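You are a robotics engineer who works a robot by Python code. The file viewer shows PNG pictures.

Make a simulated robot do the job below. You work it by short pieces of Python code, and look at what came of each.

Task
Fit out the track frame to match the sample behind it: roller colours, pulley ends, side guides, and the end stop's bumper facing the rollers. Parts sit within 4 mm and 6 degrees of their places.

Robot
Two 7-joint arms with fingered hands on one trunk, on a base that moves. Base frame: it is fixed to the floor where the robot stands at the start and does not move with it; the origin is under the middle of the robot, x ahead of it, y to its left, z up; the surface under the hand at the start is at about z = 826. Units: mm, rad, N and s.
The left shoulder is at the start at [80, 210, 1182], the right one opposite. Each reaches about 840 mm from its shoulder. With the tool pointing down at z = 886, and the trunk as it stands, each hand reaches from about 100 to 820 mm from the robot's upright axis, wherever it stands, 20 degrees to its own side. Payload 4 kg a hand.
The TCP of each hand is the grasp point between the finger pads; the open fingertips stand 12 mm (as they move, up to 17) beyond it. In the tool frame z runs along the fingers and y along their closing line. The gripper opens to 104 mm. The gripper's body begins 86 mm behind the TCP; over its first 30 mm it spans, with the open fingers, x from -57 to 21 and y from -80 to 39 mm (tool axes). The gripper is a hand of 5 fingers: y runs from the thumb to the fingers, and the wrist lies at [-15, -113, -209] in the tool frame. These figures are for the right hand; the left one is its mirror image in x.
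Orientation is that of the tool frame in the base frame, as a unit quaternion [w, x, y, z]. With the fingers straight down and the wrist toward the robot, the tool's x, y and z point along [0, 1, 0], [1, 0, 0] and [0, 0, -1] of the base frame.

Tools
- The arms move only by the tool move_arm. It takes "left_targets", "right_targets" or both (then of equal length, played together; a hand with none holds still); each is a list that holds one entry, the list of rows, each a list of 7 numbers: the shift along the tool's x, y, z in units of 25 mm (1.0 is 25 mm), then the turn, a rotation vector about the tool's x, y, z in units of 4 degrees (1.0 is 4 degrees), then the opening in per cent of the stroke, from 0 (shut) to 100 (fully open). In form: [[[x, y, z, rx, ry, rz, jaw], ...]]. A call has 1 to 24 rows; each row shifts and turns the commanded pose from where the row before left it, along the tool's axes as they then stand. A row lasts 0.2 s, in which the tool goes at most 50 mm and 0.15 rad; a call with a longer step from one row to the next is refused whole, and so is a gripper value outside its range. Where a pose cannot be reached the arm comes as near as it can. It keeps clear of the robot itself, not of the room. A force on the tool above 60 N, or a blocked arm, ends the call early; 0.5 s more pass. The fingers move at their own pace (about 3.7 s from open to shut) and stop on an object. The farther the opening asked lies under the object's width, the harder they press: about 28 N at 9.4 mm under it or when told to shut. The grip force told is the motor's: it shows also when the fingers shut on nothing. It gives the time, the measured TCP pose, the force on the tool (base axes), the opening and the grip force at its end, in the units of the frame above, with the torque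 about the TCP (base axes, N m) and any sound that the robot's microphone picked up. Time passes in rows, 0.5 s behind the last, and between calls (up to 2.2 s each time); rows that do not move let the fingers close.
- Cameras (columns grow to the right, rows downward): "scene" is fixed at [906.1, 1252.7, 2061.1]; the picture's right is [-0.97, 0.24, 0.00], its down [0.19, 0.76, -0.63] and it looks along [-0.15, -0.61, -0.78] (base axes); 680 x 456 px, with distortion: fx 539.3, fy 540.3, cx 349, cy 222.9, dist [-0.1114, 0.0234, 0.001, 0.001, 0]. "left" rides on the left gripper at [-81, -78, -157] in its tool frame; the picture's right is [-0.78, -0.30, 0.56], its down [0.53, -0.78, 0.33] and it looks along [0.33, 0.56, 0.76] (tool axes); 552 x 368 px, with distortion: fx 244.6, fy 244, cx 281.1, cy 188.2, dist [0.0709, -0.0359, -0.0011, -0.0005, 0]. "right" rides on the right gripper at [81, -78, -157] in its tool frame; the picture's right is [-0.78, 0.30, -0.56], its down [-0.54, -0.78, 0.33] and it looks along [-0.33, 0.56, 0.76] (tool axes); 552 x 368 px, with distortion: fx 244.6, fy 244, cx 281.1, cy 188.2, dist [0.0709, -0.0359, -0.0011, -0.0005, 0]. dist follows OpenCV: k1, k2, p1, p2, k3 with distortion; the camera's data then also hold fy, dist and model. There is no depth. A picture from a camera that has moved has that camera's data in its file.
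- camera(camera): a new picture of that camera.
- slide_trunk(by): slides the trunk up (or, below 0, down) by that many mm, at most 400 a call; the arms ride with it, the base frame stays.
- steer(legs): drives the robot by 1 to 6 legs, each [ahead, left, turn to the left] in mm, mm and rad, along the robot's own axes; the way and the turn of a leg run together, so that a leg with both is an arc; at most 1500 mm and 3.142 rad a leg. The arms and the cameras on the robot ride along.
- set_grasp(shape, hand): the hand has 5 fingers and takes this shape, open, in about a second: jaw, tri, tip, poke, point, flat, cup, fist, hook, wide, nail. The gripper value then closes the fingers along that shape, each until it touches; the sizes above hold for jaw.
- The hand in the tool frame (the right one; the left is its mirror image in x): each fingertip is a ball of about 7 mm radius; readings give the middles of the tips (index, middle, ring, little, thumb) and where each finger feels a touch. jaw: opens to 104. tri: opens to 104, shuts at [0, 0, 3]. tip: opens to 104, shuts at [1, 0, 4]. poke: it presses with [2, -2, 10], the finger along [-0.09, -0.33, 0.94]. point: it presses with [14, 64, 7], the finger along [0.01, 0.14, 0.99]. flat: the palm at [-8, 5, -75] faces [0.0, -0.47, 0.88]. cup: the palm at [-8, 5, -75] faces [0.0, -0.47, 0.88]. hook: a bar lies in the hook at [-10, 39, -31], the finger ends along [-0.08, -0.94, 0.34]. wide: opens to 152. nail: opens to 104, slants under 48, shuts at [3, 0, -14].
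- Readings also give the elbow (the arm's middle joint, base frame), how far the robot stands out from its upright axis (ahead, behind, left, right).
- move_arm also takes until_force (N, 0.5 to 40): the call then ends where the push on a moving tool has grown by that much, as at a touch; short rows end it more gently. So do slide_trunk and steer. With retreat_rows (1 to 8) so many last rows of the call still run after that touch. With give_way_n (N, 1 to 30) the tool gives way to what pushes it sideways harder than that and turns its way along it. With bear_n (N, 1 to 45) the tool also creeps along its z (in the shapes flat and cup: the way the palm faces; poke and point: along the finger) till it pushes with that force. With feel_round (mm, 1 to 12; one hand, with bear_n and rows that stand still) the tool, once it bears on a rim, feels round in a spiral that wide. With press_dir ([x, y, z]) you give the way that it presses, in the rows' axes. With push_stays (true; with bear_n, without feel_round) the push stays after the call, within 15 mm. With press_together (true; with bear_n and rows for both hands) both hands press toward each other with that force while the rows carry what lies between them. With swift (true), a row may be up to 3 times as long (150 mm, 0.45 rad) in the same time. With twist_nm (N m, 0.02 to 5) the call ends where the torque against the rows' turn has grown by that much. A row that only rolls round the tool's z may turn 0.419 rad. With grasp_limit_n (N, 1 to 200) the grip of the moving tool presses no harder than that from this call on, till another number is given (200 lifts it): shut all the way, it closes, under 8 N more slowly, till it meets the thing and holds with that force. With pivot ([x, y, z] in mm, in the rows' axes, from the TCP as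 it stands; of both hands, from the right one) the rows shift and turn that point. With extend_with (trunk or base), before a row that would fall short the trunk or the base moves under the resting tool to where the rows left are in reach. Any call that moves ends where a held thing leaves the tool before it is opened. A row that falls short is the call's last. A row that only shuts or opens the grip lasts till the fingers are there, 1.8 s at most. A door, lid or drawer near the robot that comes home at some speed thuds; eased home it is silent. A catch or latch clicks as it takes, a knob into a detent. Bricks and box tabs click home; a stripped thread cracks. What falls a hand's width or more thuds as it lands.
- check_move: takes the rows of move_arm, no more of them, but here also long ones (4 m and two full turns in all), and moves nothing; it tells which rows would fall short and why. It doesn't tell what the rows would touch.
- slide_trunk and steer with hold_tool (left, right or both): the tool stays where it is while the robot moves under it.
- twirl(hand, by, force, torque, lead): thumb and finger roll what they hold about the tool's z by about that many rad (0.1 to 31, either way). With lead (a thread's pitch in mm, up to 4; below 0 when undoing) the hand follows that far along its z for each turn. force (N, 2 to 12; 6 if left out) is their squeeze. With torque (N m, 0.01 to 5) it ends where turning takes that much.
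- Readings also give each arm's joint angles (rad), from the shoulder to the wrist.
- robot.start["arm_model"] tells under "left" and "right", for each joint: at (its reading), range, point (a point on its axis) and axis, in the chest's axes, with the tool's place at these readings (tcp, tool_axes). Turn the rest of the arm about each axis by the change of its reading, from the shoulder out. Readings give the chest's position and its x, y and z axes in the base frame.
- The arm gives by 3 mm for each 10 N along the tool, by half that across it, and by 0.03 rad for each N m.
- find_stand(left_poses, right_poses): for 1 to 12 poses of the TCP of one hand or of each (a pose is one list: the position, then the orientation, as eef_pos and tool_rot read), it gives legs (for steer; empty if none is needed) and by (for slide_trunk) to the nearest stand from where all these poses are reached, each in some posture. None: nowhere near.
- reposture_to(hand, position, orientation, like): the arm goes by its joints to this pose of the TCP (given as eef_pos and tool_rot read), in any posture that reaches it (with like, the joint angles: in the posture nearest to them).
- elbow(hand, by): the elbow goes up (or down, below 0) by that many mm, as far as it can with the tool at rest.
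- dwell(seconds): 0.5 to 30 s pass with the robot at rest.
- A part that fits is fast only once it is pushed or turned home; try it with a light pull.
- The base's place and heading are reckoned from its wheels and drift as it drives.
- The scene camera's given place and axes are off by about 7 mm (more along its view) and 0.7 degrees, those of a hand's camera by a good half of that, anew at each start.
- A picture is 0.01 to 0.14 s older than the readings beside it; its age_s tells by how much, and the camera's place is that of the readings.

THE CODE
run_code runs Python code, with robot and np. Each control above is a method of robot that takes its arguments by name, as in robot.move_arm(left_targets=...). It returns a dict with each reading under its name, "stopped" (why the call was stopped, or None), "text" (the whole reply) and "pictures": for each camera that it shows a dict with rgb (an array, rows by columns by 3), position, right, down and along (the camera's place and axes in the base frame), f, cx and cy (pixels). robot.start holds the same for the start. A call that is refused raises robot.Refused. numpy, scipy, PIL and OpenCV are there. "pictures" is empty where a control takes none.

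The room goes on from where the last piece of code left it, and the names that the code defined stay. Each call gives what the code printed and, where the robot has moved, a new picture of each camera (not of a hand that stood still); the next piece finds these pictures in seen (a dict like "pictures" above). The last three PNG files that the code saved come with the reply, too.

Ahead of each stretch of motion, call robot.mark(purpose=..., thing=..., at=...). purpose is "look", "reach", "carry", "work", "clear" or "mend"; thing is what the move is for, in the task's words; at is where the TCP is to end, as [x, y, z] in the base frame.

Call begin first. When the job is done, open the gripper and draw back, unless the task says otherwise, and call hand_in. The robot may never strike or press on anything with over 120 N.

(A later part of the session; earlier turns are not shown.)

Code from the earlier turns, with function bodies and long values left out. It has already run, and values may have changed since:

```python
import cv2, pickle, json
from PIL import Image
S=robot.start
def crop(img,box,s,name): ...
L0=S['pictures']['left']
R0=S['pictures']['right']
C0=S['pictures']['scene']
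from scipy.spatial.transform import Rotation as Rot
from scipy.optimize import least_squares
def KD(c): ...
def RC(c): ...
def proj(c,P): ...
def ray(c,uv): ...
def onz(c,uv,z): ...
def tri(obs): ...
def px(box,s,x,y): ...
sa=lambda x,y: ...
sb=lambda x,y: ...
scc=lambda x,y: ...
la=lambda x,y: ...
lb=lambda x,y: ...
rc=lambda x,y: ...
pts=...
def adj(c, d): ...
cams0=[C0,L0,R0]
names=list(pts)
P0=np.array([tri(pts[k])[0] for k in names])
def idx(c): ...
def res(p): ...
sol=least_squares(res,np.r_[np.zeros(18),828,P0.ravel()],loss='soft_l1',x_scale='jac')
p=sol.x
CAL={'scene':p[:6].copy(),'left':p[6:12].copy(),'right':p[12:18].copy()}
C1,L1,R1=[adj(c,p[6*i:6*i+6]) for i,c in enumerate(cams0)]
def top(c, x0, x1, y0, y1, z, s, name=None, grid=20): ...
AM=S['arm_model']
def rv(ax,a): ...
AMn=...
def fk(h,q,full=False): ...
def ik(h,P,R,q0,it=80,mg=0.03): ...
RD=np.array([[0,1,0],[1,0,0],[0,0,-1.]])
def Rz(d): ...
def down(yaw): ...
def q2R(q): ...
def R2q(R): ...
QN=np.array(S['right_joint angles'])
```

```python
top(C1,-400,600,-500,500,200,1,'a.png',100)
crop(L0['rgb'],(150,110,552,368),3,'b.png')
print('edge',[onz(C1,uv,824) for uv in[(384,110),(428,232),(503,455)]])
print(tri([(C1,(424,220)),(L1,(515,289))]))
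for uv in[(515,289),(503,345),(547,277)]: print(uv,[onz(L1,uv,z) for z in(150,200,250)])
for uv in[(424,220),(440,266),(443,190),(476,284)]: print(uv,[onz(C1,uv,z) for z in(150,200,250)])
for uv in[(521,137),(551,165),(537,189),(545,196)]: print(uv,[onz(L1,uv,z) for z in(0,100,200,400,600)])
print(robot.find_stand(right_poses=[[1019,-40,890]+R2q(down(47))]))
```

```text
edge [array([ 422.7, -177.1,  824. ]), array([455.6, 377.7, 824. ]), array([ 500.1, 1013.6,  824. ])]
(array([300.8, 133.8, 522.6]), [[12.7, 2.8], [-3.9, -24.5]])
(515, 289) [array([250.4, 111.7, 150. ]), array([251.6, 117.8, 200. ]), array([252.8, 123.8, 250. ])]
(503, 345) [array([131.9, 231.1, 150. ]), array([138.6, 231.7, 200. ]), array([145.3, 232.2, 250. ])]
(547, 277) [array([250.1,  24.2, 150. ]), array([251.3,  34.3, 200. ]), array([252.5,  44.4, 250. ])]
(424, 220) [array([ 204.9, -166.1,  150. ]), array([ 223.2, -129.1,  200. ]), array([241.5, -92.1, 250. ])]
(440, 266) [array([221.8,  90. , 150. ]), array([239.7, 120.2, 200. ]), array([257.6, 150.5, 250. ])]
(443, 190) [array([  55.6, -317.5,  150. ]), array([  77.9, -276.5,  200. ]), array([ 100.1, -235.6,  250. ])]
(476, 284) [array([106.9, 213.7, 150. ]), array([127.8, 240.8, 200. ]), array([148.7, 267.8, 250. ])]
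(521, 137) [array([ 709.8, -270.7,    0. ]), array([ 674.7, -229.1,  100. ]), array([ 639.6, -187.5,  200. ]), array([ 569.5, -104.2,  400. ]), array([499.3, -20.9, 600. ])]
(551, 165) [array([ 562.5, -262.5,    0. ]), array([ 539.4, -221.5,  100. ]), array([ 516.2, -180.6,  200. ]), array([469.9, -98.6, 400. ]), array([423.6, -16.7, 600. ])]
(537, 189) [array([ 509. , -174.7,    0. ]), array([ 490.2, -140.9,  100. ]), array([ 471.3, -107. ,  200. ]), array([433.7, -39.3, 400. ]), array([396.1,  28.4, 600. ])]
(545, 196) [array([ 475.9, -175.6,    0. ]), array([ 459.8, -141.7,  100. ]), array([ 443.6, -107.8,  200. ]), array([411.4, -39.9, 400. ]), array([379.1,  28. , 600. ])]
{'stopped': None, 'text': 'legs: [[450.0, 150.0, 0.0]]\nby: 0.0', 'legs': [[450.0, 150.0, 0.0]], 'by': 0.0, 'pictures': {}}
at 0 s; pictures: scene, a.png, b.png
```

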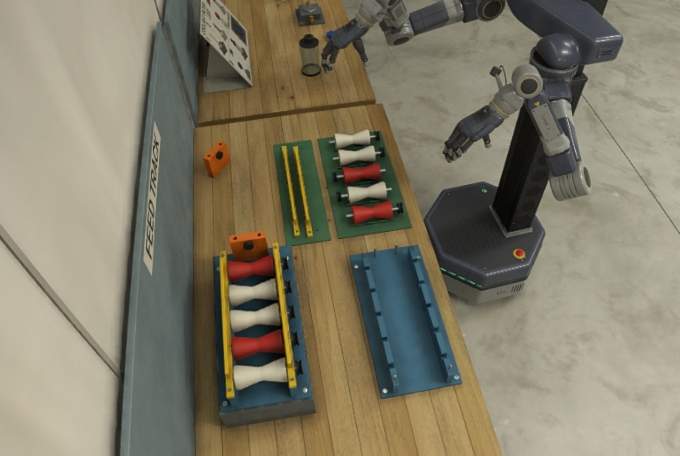

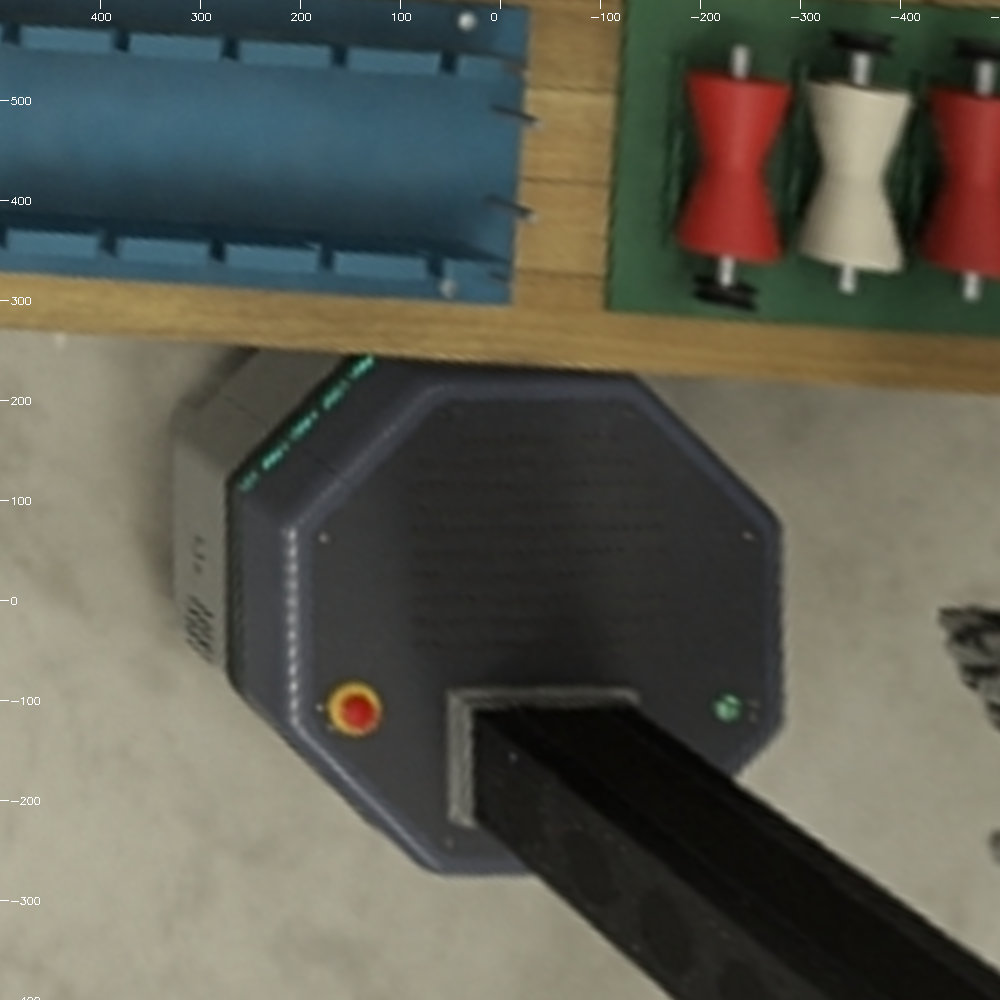

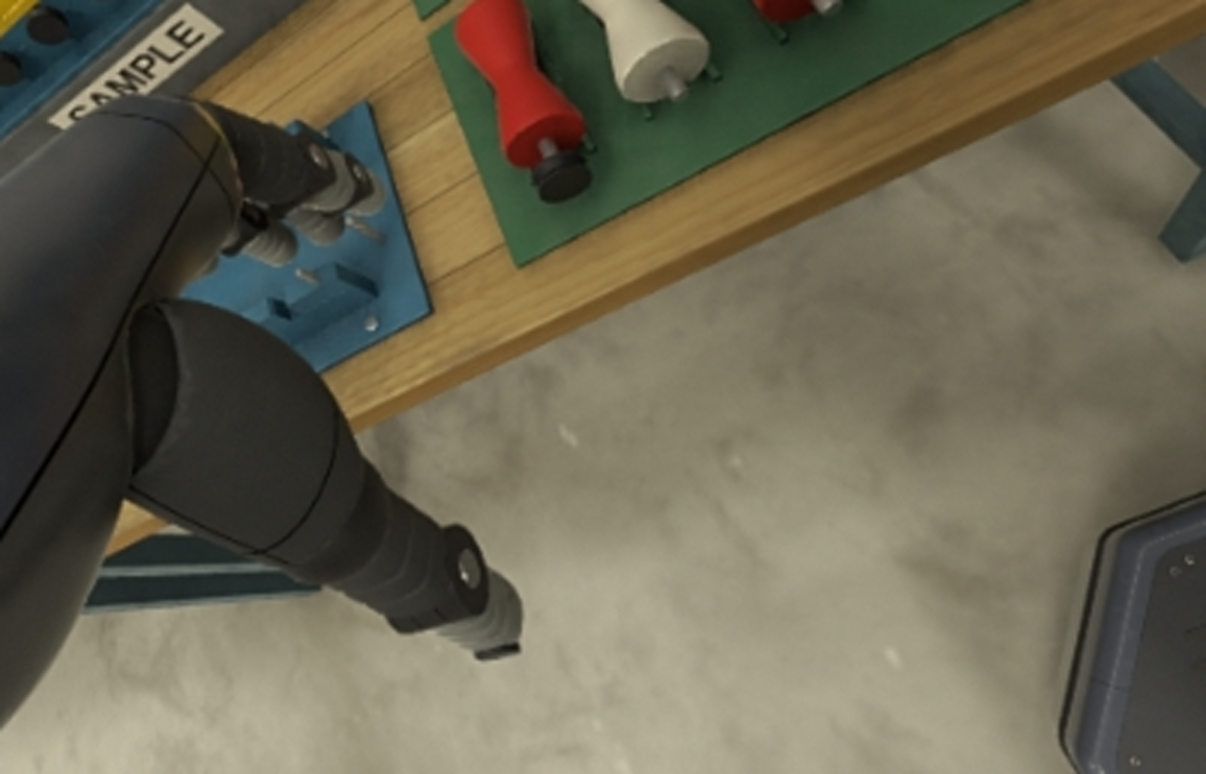

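```python
def best_margin(h,P,R,q0,n=25):
    q,e=ik(h,P,R,q0,200)
    if e>0.01:return None,-1
    rg=AMn[h]['rg']
    def mg(q):return np.minimum(q-rg[:,0],rg[:,1]-q).min()
    for _ in range(n):
        p,r,ps,axs=fk(h,q,True);J=np.r_[np.cross(axs,p-ps).T/200,axs.T]
        nv=np.linalg.svd(J)[2][-1]
        c=[ik(h,P,R,q+s*0.1*nv) for s in(-1,1)]
        c=[x for x,e in c if e<0.01]
        if not c:break
        b=max(c,key=mg)
        if mg(b)<=mg(q)+1e-3:break
        q=b
    return q,mg(q)
def viayaw(h,P,yaw):
    q=QN
    for a in np.linspace(0,yaw,6): q,e=ik(h,P,down(a),q,60)
    return best_margin(h,P,down(yaw),q)
poses={'W1':((578,-27,855),86),'W1up':((578,-27,960),86),'R5':((600,288,855),86),'R3':((589,130,855),-94),'W4':((595,209,855),-94),'s1':((606,494,870),86),'s5':((626,772,870),86),'s5up':((626,772,960),86),'g2':((813,114,860),-4),'gn':((552,635,915),-4),'gnup':((552,635,960),-4),'gf':((681,626,915),-4)}
print(list(poses))
for st in[(150,470,-4,1182),(150,470,-4,1260),(180,450,0,1182),(180,400,10,1182),(180,400,10,1260),(150,430,10,1182),(150,430,10,1260),(130,480,5,1260)]:
    o=[]
    for k,(P,yw) in poses.items():
        Pr=Rz(-st[2])@(np.array(P)-[st[0]+4,st[1]+1.5,st[3]])
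        q,m=viayaw('right',Pr,yw-st[2]);o.append(round(float(m),2))
    print(st,o)
```

```text
['W1', 'W1up', 'R5', 'R3', 'W4', 's1', 's5', 's5up', 'g2', 'gn', 'gnup', 'gf']
(150, 470, -4, 1182) [0.45, 0.33, 0.87, 0.9, 0.8, 0.96, 0.25, 0.37, 0.9, 0.51, 0.44, 0.65]
(150, 470, -4, 1260) [0.41, 0.42, 0.88, 0.47, 0.57, 1.03, -1.0, 0.28, 0.75, 0.62, 0.57, 0.78]
(180, 450, 0, 1182) [0.52, 0.4, 0.8, 0.77, 0.72, 0.98, 0.49, 0.58, 0.97, 0.48, 0.42, 0.61]
(180, 400, 10, 1182) [0.2, 0.18, 0.58, -1.0, -1.0, 0.9, 0.46, 0.55, 0.79, 0.46, 0.39, 0.58]
(180, 400, 10, 1260) [0.25, 0.19, 0.52, -1.0, -1.0, 1.01, 0.21, 0.48, 0.93, 0.56, 0.53, 0.7]
(150, 430, 10, 1182) [0.31, 0.32, 0.6, 0.75, 0.81, 0.96, 0.51, 0.59, 0.86, 0.47, 0.4, 0.61]
(150, 430, 10, 1260) [0.37, 0.3, 0.58, 0.24, -1.0, 1.0, 0.28, 0.53, 0.99, 0.49, 0.53, 0.71]
(130, 480, 5, 1260) [0.32, 0.38, 0.72, 0.5, 0.46, 1.01, 0.32, 0.56, 0.78, 0.52, 0.56, 0.76]
at 0 s; pictures: none, as the robot has not moved
```

```python
LOG=[]
def keep(tag,r,cams=('right','left','scene')):
    pics=dict(r.get('pictures',{}))
    for c in cams:
        if c not in pics: pics[c]=robot.camera(camera=c)['pictures'][c]
    e=dict(tag=tag,r={k:v for k,v in r.items() if k!='pictures'},pics=pics);LOG.append(e);return e
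keep('start',S)
robot.mark(purpose='reach',thing='red roller',at=[600,288,855])
r=robot.steer(legs=[[170,470,0]])
print(r['text'])
r=robot.set_grasp(shape='tri',hand='right')
print(r['text'])
cur=r
e=keep('stand',r)
```

```text
t: 3.5
left_eef_pos: [518.4, 806.7, 1077.5]
left_tool_rot: [-0.001, 0.7, 0.714, -0.002]
left_force: [0.1, -0.1, 1.0]
left_moment: [-0.02, -0.05, 0.03]
left_grip_width: 103.6
left_gripper_force: 0.0
left_shape: jaw
left_fingertips: [[-6.1, 58.1, 2.4], [11.2, 59.3, 4.4], [28.3, 60.0, 0.4], [43.3, 56.6, -19.5], [-0.3, -59.1, 2.5]]
left_joint angles: [-1.765, -1.161, 2.454, 2.225, 1.307, -1.962, 0.456]
left_elbow: [281.4, 955.6, 1047.4]
right_eef_pos: [761.7, 450.1, 1133.2]
right_tool_rot: [0.0, 0.701, 0.714, -0.002]
right_force: [0.2, -0.8, -0.3]
right_moment: [-0.04, -0.01, 0.0]
right_grip_width: 104.0
right_gripper_force: 0.1
right_shape: jaw
right_fingertips: [[5.8, 57.8, 3.6], [-10.3, 58.4, 3.5], [-28.6, 58.8, -0.5], [-42.8, 57.7, -19.1], [0.3, -59.1, 1.0]]
right_joint angles: [0.005, 1.414, -0.62, 1.293, 0.447, -1.922, 0.634]
right_elbow: [547.9, 259.7, 1121.6]
trunk travel left (down, up): [-557.0, 283.0]
robot x, y, heading: [167.5, 478.1, 0.018]
stands out: [667.0, 270.0, 551.0, 289.0]
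chest position: [173.1, 478.6, 1182.4]
chest axes: [[0.9999, 0.017, -0.0028], [-0.017, 0.9999, -0.0016], [0.0027, 0.0016, 1.0]]
t: 4.4
left_eef_pos: [518.5, 807.3, 1077.2]
left_tool_rot: [-0.001, 0.7, 0.714, -0.002]
left_force: [0.7, -0.9, 0.4]
left_moment: [0.0, 0.04, 0.02]
left_grip_width: 103.6
left_gripper_force: 0.1
left_shape: jaw
left_fingertips: [[-6.1, 58.1, 2.4], [11.2, 59.3, 4.4], [28.3, 60.0, 0.4], [43.3, 56.6, -19.5], [-0.3, -59.1, 2.5]]
left_joint angles: [-1.765, -1.161, 2.454, 2.227, 1.307, -1.963, 0.457]
left_elbow: [281.7, 954.4, 1047.7]
right_eef_pos: [762.5, 449.7, 1135.0]
right_tool_rot: [0.0, 0.701, 0.714, 0.0]
right_force: [0.7, 0.6, 0.3]
right_moment: [0.01, -0.01, -0.01]
right_grip_width: 102.0
right_gripper_force: 0.1
right_shape: tri
right_fingertips: [[9.4, 57.4, 2.5], [-9.4, 59.0, 3.7], [-25.4, -6.8, -52.0], [-35.8, -9.1, -55.5], [0.3, -59.1, 1.0]]
right_joint angles: [0.007, 1.412, -0.62, 1.295, 0.447, -1.923, 0.634]
right_elbow: [547.9, 259.7, 1121.6]
trunk travel left (down, up): [-557.0, 283.0]
robot x, y, heading: [167.5, 478.1, 0.018]
stands out: [667.0, 270.0, 550.0, 290.0]
chest position: [173.2, 478.5, 1182.8]
chest axes: [[0.9999, 0.0169, -0.0024], [-0.0169, 0.9999, -0.0011], [0.0024, 0.0011, 1.0]]
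at 4 s; pictures: scene, right, left
```

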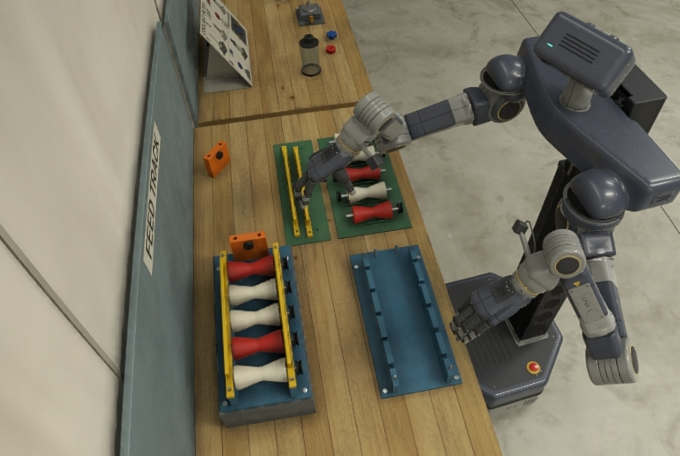

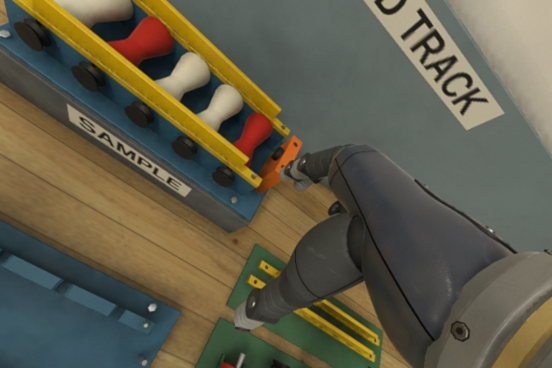

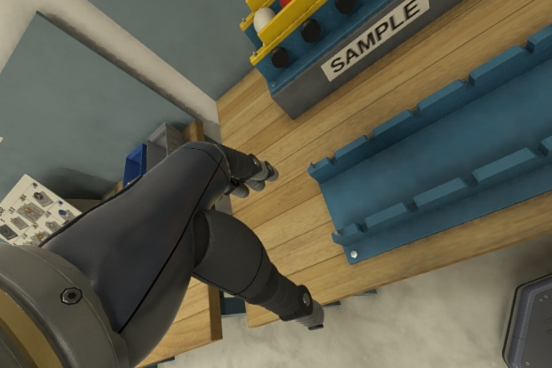

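```python
La=e['pics']['left'];Ra=e['pics']['right']
crop(La['rgb'],(295,20,552,275),4.5,'a.png')
crop(Ra['rgb'],(0,0,320,240),4,'b.png')
crop(Ra['rgb'],(0,210,300,368),4,'c.png')
```

```text
at 4 s; pictures: a.png, b.png, c.png
```

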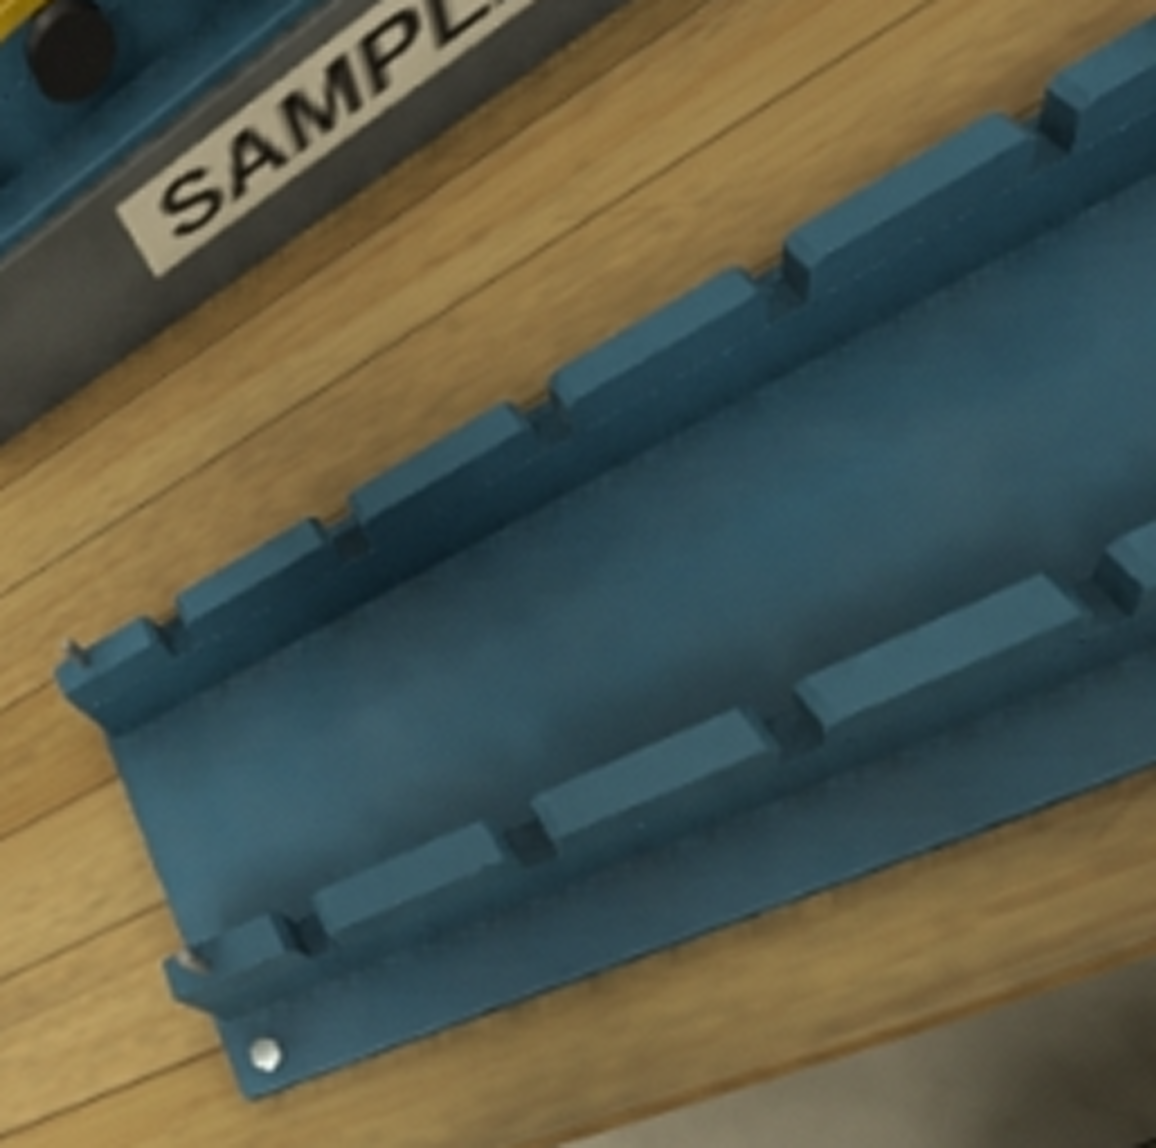

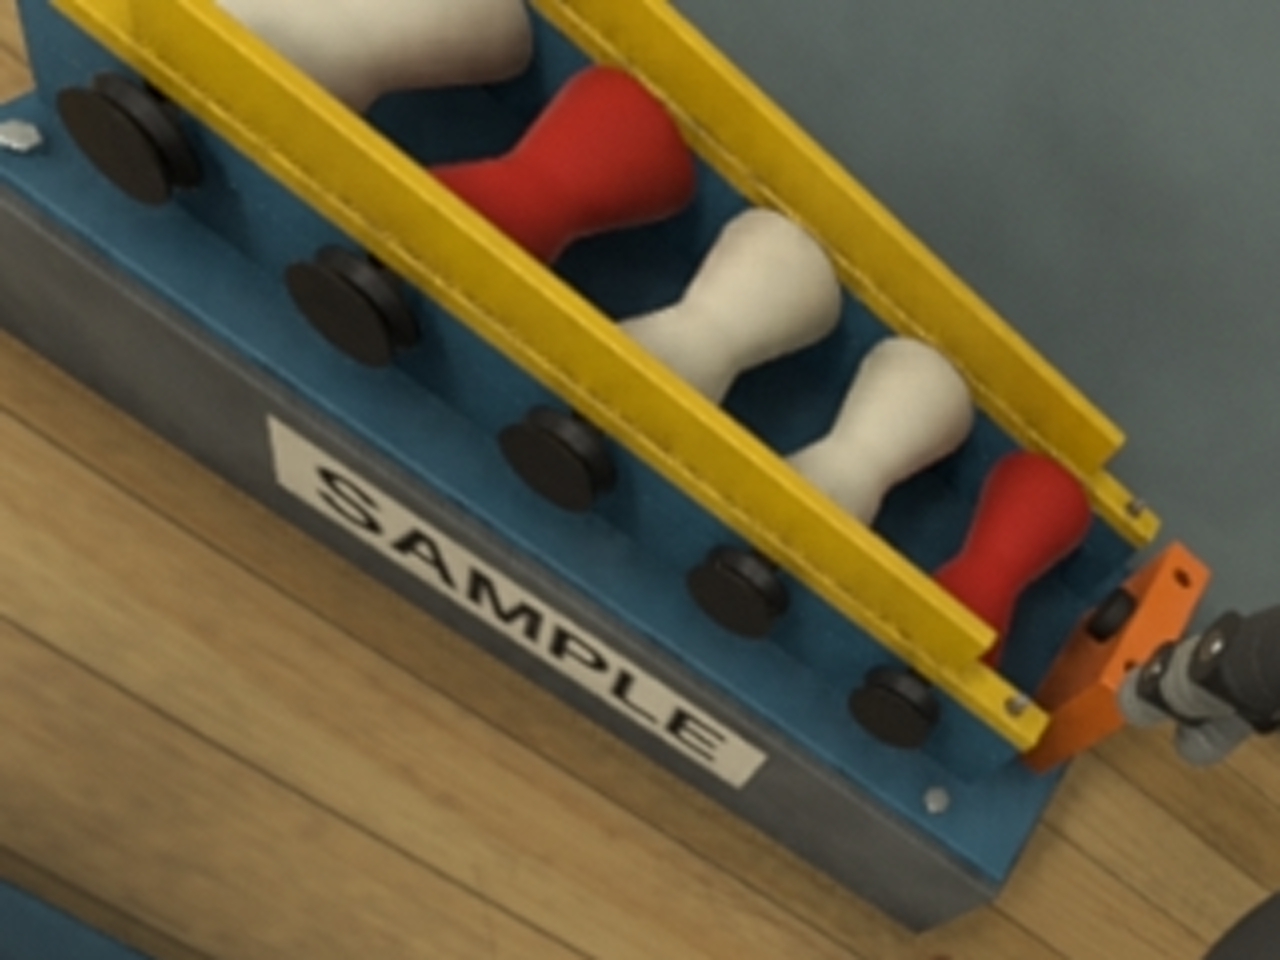

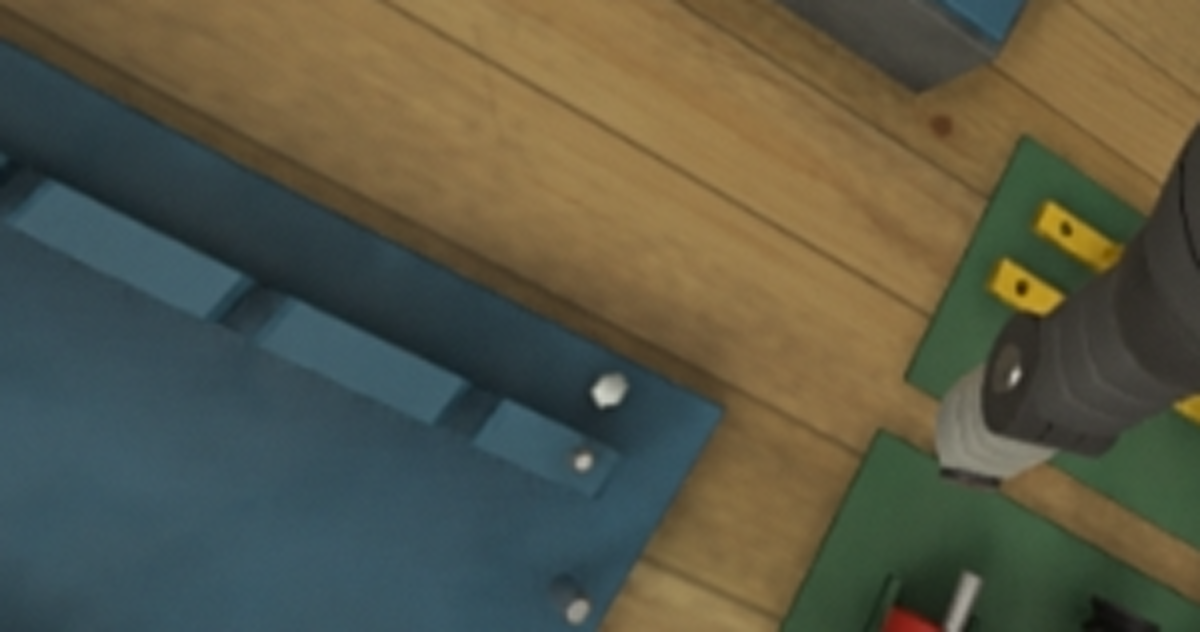

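```python
# observation table: name -> list of (log index, camera, uv)
OBS={}
def ob(n,i,c,uv): OBS.setdefault(n,[]).append((i,c,np.array(uv,float)))
for k,o in pts.items():
    for c,uv in o: ob(k,0,['scene','left','right'][idx(c)],uv)
for k,v in dict(gm_farL=(1025,135),gm_nearL=(905,379),rm_farL=(880,429),g1holeL=(1022,288),g2holeL=(1066,229),fr_farR=(724,410),bolt_farR=(609,390),pin_farR=(583,461),spin_far=(577,609),knot1=(941,125)).items(): ob(k,1,'right',px((0,210),4,*v))
for k,v in dict(S_h2=(1182,577),S_pin=(1020,702),S_bolt=(936,800)).items(): ob(k,1,'right',px((0,0),4,*v))
for k,v in dict(bolt_nearL=(265,1054),fr_nearL=(248,1098),pin_nearL=(183,958),pin_farL=(70,646)).items(): ob(k,1,'left',px((295,20),4.5,*v))
for k,v in dict(bolt_farR=(157,219),bolt_nearL=(759,882),fr_nearL=(791,917),pin_farL=(390,877),pin_nearL=(724,813),pin_farR=(208,142),spin_far=(273,110)).items(): ob(k,0,'scene',sb(*v))
ob('knot1',0,'scene',sa(528,189));ob('knot1',0,'left',la(842,448));ob('knot1',0,'right',rc(141,22))
ob('knot2',0,'scene',scc(696,501));ob('knot2',0,'left',lb(190,398));ob('knot2',0,'right',rc(178,311))
ob('S_bolt',0,'left',la(610,383))
STAND={0:0}   # log index -> stand (default CURSTAND)
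DRIFT={0:np.zeros(3),1:np.zeros(3)}
def cam(i,c,CAL_=None,DR=None):
    CAL_=CAL_ or CAL;DR=DR or DRIFT
    o=adj(LOG[i]['pics'][c],CAL_[c])
    if c!='scene':
        d=DR[STAND.get(i if i>=0 else len(LOG)+i,1)]
        if np.any(d):
            R=rv([0,0,1],d[2]);c0=np.array([600,300,0])
            o['position']=R@(o['position']-c0)+c0+[d[0],d[1],0]
            for a in('right','down','along'):o[a]=R@o[a]
    return o
def unpack(p): return {'scene':p[:6],'left':p[6:12],'right':p[12:18]},{0:p[18:21],1:np.zeros(3)}
def prior(p):
    r=list(p[:3]/np.array([8,8,10]))+list(p[3:6]/0.012)
    for i in(1,2): r+=list(p[6*i:6*i+3]/2.5)+list(p[6*i+3:6*i+6]/0.005)
    return r+list(p[18:21]/[20,20,0.03])
names=list(OBS)
def res(p):
    C_,D_=unpack(p);cs={}
    P=p[22:].reshape(-1,3);r=[]
    for k,X in zip(names,P):
        for i,c,uv in OBS[k]:
            if (i,c) not in cs: cs[i,c]=cam(i,c,C_,D_)
            r+=list((proj(cs[i,c],X)[0]-uv)/0.35)
        if k[:3] in('gm_','rm_'): r.append((X[2]-p[21])/0.3)
    r.append((p[21]-826)/1.5)
    return np.array(r+prior(p))
P0=np.array([tri([(cam(i,c),uv) for i,c,uv in OBS[k]])[0] for k in names])
sol=least_squares(res,np.r_[CAL['scene'],CAL['left'],CAL['right'],0.1,0.1,0.001,826,P0.ravel()],loss='soft_l1',x_scale='jac')
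p=sol.x;CAL,DRIFT=unpack(p.copy())
for k in CAL:print(k,CAL[k][:3],np.degrees(CAL[k][3:]).round(2).tolist())
print(DRIFT[0].round(4).tolist(),p[21],np.sqrt(np.mean(sol.fun**2)))
PT=dict(zip(names,p[22:].reshape(-1,3)))
for k in names:print(k,PT[k],[np.abs(proj(cam(i,c),PT[k])[0]-uv).max().round(1) for i,c,uv in OBS[k]])
```

```text
scene [2.9 2.6 5.1] [-0.08, -0.3, 0.25]
left [ 1.2 -0.3 -0.3] [-0.09, 0.06, 0.12]
right [ 0.3 -1.9 -1.8] [-0.75, 0.07, -0.18]
[2.4634, 10.2132, 0.0054] 825.5900894030285 0.49217480426717586
gm_farL [862.4 332.5 825.7] [np.float64(0.7), np.float64(0.1), np.float64(0.2), np.float64(0.0)]
gm_nearL [735.8 341.2 825.5] [np.float64(0.7), np.float64(0.2), np.float64(0.0), np.float64(0.1)]
gm_farR [833.2 -90.1 825.6] [np.float64(0.2), np.float64(0.1)]
gm_nearR [707.2 -80.8 825.6] [np.float64(0.1), np.float64(0.1)]
rm_farR [686.1 -79.1 825.6] [np.float64(0.2), np.float64(0.1)]
rm_nearR [469.1 -65.9 825.6] [np.float64(0.3), np.float64(0.1)]
rm_farL [714.2 342.8 825.6] [np.float64(0.1), np.float64(0.3), np.float64(0.1)]
rm_nearL [498.3 357.5 825.6] [np.float64(0.4), np.float64(0.2)]
g1holeL [790.5 308.3 837.4] [np.float64(0.2), np.float64(0.2), np.float64(0.1), np.float64(0.1)]
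g2holeL [825.6 296.9 837.6] [np.float64(0.0), np.float64(0.4), np.float64(0.0), np.float64(0.2)]
g1holeR [764.6 -37.  840.5] [np.float64(0.7), np.float64(0.3)]
g2holeR [801.3 -49.9 839.3] [np.float64(0.5), np.float64(0.3)]
stopH1 [1039.5   -7.9  904.5] [np.float64(0.1), np.float64(0.1)]
stopH2 [999.6 -51.9 904.7] [np.float64(0.1), np.float64(0.1)]
r3tip [517.1 144.3 856.1] [np.float64(0.3), np.float64(0.1), np.float64(0.1)]
fr_nearR [503.1 423.7 829.5] [np.float64(0.0), np.float64(0.0)]
fr_farR [698.6 410.3 828.4] [np.float64(0.1), np.float64(0.3), np.float64(0.2)]
bolt_nearR [516.2 466.4 835.2] [np.float64(0.0), np.float64(0.0)]
pin_nearR [540.2 470.8 897.9] [np.float64(0.2), np.float64(0.2)]
spin_near [573.  438.  871.9] [np.float64(0.2), np.float64(0.1)]
S_h1 [ 928.3  413.5 1002.6] [np.float64(0.1), np.float64(0.1)]
S_h2 [ 987.5  410.3 1003.2] [np.float64(0.1), np.float64(0.0), np.float64(0.1)]
S_pin [894.5 446.3 987. ] [np.float64(0.1), np.float64(0.2), np.float64(0.1)]
bolt_farR [690.8 454.9 835.1] [np.float64(0.0), np.float64(0.2)]
pin_farR [669.7 460.7 895.8] [np.float64(0.0), np.float64(0.0)]
spin_far [632.2 434.2 871.4] [np.float64(0.0), np.float64(0.1)]
knot1 [846.2 375.6 821.7] [np.float64(0.2), np.float64(0.3), np.float64(0.2), np.float64(0.1)]
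S_bolt [872.5 442.3 921.9] [np.float64(0.0), np.float64(0.1)]
bolt_nearL [540.9 822.  837.5] [np.float64(0.1), np.float64(0.2)]
fr_nearL [531.7 836.4 830. ] [np.float64(0.1), np.float64(0.2)]
pin_nearL [562.2 816.  902. ] [np.float64(0.2), np.float64(0.3)]
pin_farL [692.4 806.2 897.9] [np.float64(0.0), np.float64(0.0)]
knot2 [725.4 268.4 823.1] [np.float64(0.3), np.float64(0.2), np.float64(0.1)]
at 4 s; pictures: none, as the robot has not moved
```

```python
def pose(h='right',r=None):
    r=r or cur;return np.array(r[h+'_eef_pos'],float),q2R(r[h+'_tool_rot'])
def rows_from(P,R,seq):
    out=[]
    for Pn,Rn,j in seq:
        d=R.T@(np.array(Pn)-P)/25;w=np.degrees(Rot.from_matrix(R.T@Rn).as_rotvec())/4
        out.append([float(x) for x in np.r_[d,w,np.clip(j,0,100)]]);P,R=np.array(Pn,float),Rn
    return out
def smooth(pts_,rad=40):
    pts_=[np.array(p,float) for p in pts_];out=[pts_[0]]
    for a,b,c in zip(pts_,pts_[1:],pts_[2:]):
        l1,l2=np.linalg.norm(b-a),np.linalg.norm(c-b)
        p0=b-(b-a)/l1*min(rad,l1*.5);p2=b+(c-b)/l2*min(rad,l2*.5)
        for t in np.linspace(0,1,12):out.append((1-t)**2*p0+2*t*(1-t)*b+t*t*p2)
    out.append(pts_[-1]);out=np.array(out)
    s=np.r_[0,np.cumsum(np.linalg.norm(np.diff(out,axis=0),axis=1))]
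    return (lambda u:np.array([np.interp(u*s[-1],s,out[:,k]) for k in range(3)])),s[-1]
def plan(P0,R0,way,R1,jaw,vmax=40,wmax=0.14,win=(0,1),turn=None,n=None,rad=40,ease=0.2):
    f,Ln=smooth([P0]+list(way),rad)
    if turn is None:
        w=Rot.from_matrix(R1@R0.T).as_rotvec();Rf=lambda a:Rot.from_rotvec(w*a).as_matrix()@R0
    else:
        w=Rot.from_matrix(R1@(Rz(turn)@R0).T).as_rotvec();Rf=lambda a:Rot.from_rotvec(w*a).as_matrix()@Rz(turn*a)@R0
    def ez(t,e=ease):
        v=1/(1-e)
        return v*t*t/(2*e) if t<e else (1-v*(1-t)**2/(2*e) if t>1-e else v*(t-e/2))
    for N in([n] if n else range(2,120)):
        seq=[];ok=True;Pp,Rp=P0,R0
        for i in range(1,N+1):
            u=ez(i/N);a=np.clip((u-win[0])/(win[1]-win[0]),0,1)
            Pn,Rn=f(u),Rf(a)
            if np.linalg.norm(Pn-Pp)>vmax or np.linalg.norm(Rot.from_matrix(Rp.T@Rn).as_rotvec())>wmax:ok=False
            seq.append((Pn,Rn,jaw(u) if callable(jaw) else jaw));Pp,Rp=Pn,Rn
        if ok or n:return seq
def yawof(R): return np.degrees(np.arctan2(R[1,1],R[0,1]))
def show(r=None,h='right'):
    r=r or cur;P,R=pose(h,r)
    print('t',r['t'],'stop',r['stopped'],'P',P,'yaw %.2f'%yawof(R),'z',R[:,2].round(3).tolist(),'F',r[h+'_force'],'M',np.array(r[h+'_moment']).tolist(),'w',r[h+'_grip_width'],'gf',r[h+'_gripper_force'])
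    print('   q',np.array(r[h+'_joint angles']).round(2).tolist(),'elb',r[h+'_elbow'],'tips',[np.array(r[h+'_fingertips'][i]).tolist() for i in(0,1,4)],{k:v for k,v in r.items() if k not in S})
def run(seq,h='right',**kw):
    global cur
    rows=rows_from(*pose(h),seq);k=int(np.ceil(len(rows)/24));m=int(np.ceil(len(rows)/k))
    for i in range(0,len(rows),m):
        cur=robot.move_arm(**{h+'_targets':[rows[i:i+m]]},**kw)
        if cur['stopped']:break
    show(cur,h);return cur
def chk(seq,h='right'):
    st=int(np.ceil(len(seq)/24));s2=seq[::-1][::st][::-1]
    print(len(seq),robot.check_move(**{h+'_targets':[rows_from(*pose(h),s2)]})['text'])
sr=plan(*pose('right'),[(602.5,298.7,935)],down(86),48)
sl=plan(*pose('left'),[(510,1020,1040)],down(-45),100,n=len(sr))
print(len(sr),robot.check_move(right_targets=[rows_from(*pose('right'),sr)],left_targets=[rows_from(*pose('left'),sl)])['text'])
print(cur['right_tool_rot'],type(cur['right_eef_pos']))
```

```text
14 left hand would fall short: row 12, 13 (row 12: joint 2, 3, 6 at its end (1 is at the shoulder); short by 7.0 mm and 0.017 rad; another posture of the arm reaches the last pose; with extend_with the robot looks for a place from which the rows are in reach)
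left fingertips at the last pose, as now bent (base frame): [[547.0, 973.0, 1038.0], [559.0, 984.0, 1037.0], [572.0, 996.0, 1041.0], [581.0, 1008.0, 1060.0], [468.0, 1060.0, 1038.0]]
right fingertips at the last pose, as now bent (base frame): [[595.0, 356.0, 932.0], [613.0, 356.0, 931.0], [624.0, 289.0, 987.0], [635.0, 286.0, 990.0], [596.0, 239.0, 933.0]]
[0.0, 0.701, 0.714, 0.0] <class 'list'>
at 4 s; pictures: scene
```

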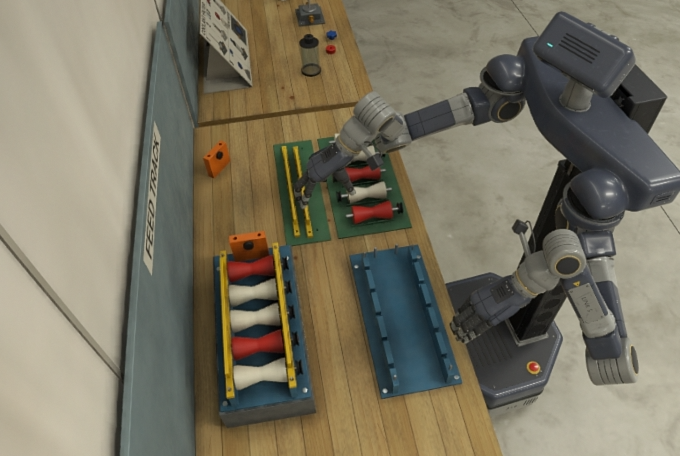

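```python
sl=plan(*pose('left'),[(480,1000,1030)],down(-35),100,n=len(sr))
rr,rl=rows_from(*pose('right'),sr),rows_from(*pose('left'),sl)
t=robot.check_move(right_targets=[rr],left_targets=[rl])['text'];print(t)
if 'fall short' not in t:
    robot.mark(purpose='reach',thing='red roller',at=[602,299,853])
    cur=robot.move_arm(right_targets=[rr],left_targets=[rl]);show();show(h='left')
    e=keep('hoverR5',cur)
    crop(e['pics']['right']['rgb'],(0,0,552,368),2.5,'a.png')
```

```text
every row is in reach
left fingertips at the last pose, as now bent (base frame): [[524.0, 960.0, 1027.0], [535.0, 973.0, 1026.0], [545.0, 987.0, 1030.0], [551.0, 1001.0, 1049.0], [432.0, 1032.0, 1028.0]]
right fingertips at the last pose, as now bent (base frame): [[595.0, 356.0, 932.0], [613.0, 356.0, 931.0], [624.0, 289.0, 987.0], [635.0, 286.0, 990.0], [596.0, 239.0, 933.0]]
t 8.4 stop None P [600.3 297.  935.2] yaw 85.87 z [0.0, 0.002, -1.0] F [-0.3, -0.3, -0.6] M [0.0, 0.01, 0.0] w 48.9 gf 0.1
   q [0.93, 0.86, -0.96, 1.71, 1.41, -1.78, -0.93] elb [376.6, 83.1, 976.7] tips [[8.7, 32.1, 3.8], [-8.2, 32.5, 3.5], [-0.1, -33.6, 3.9]] {"left joints allow a turn about the tool's z of": [0.175, -1.745], "right joints allow a turn about the tool's z of": [1.92, -2.443]}
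t 8.4 stop None P [ 481.6  998.4 1029.9] yaw -34.82 z [0.005, -0.002, -1.0] F [0.2, 0.2, 0.5] M [-0.02, 0.02, 0.0] w 103.6 gf 0.1
   q [-1.45, -1.16, 2.36, 1.47, 1.6, -1.9, -0.92] elb [196.3, 951.5, 1046.0] tips [[-6.1, 58.1, 2.4], [11.2, 59.3, 4.4], [-0.3, -59.1, 2.5]] {"left joints allow a turn about the tool's z of": [0.175, -1.745], "right joints allow a turn about the tool's z of": [1.92, -2.443]}
at 8 s; pictures: scene, right, left, a.png
```

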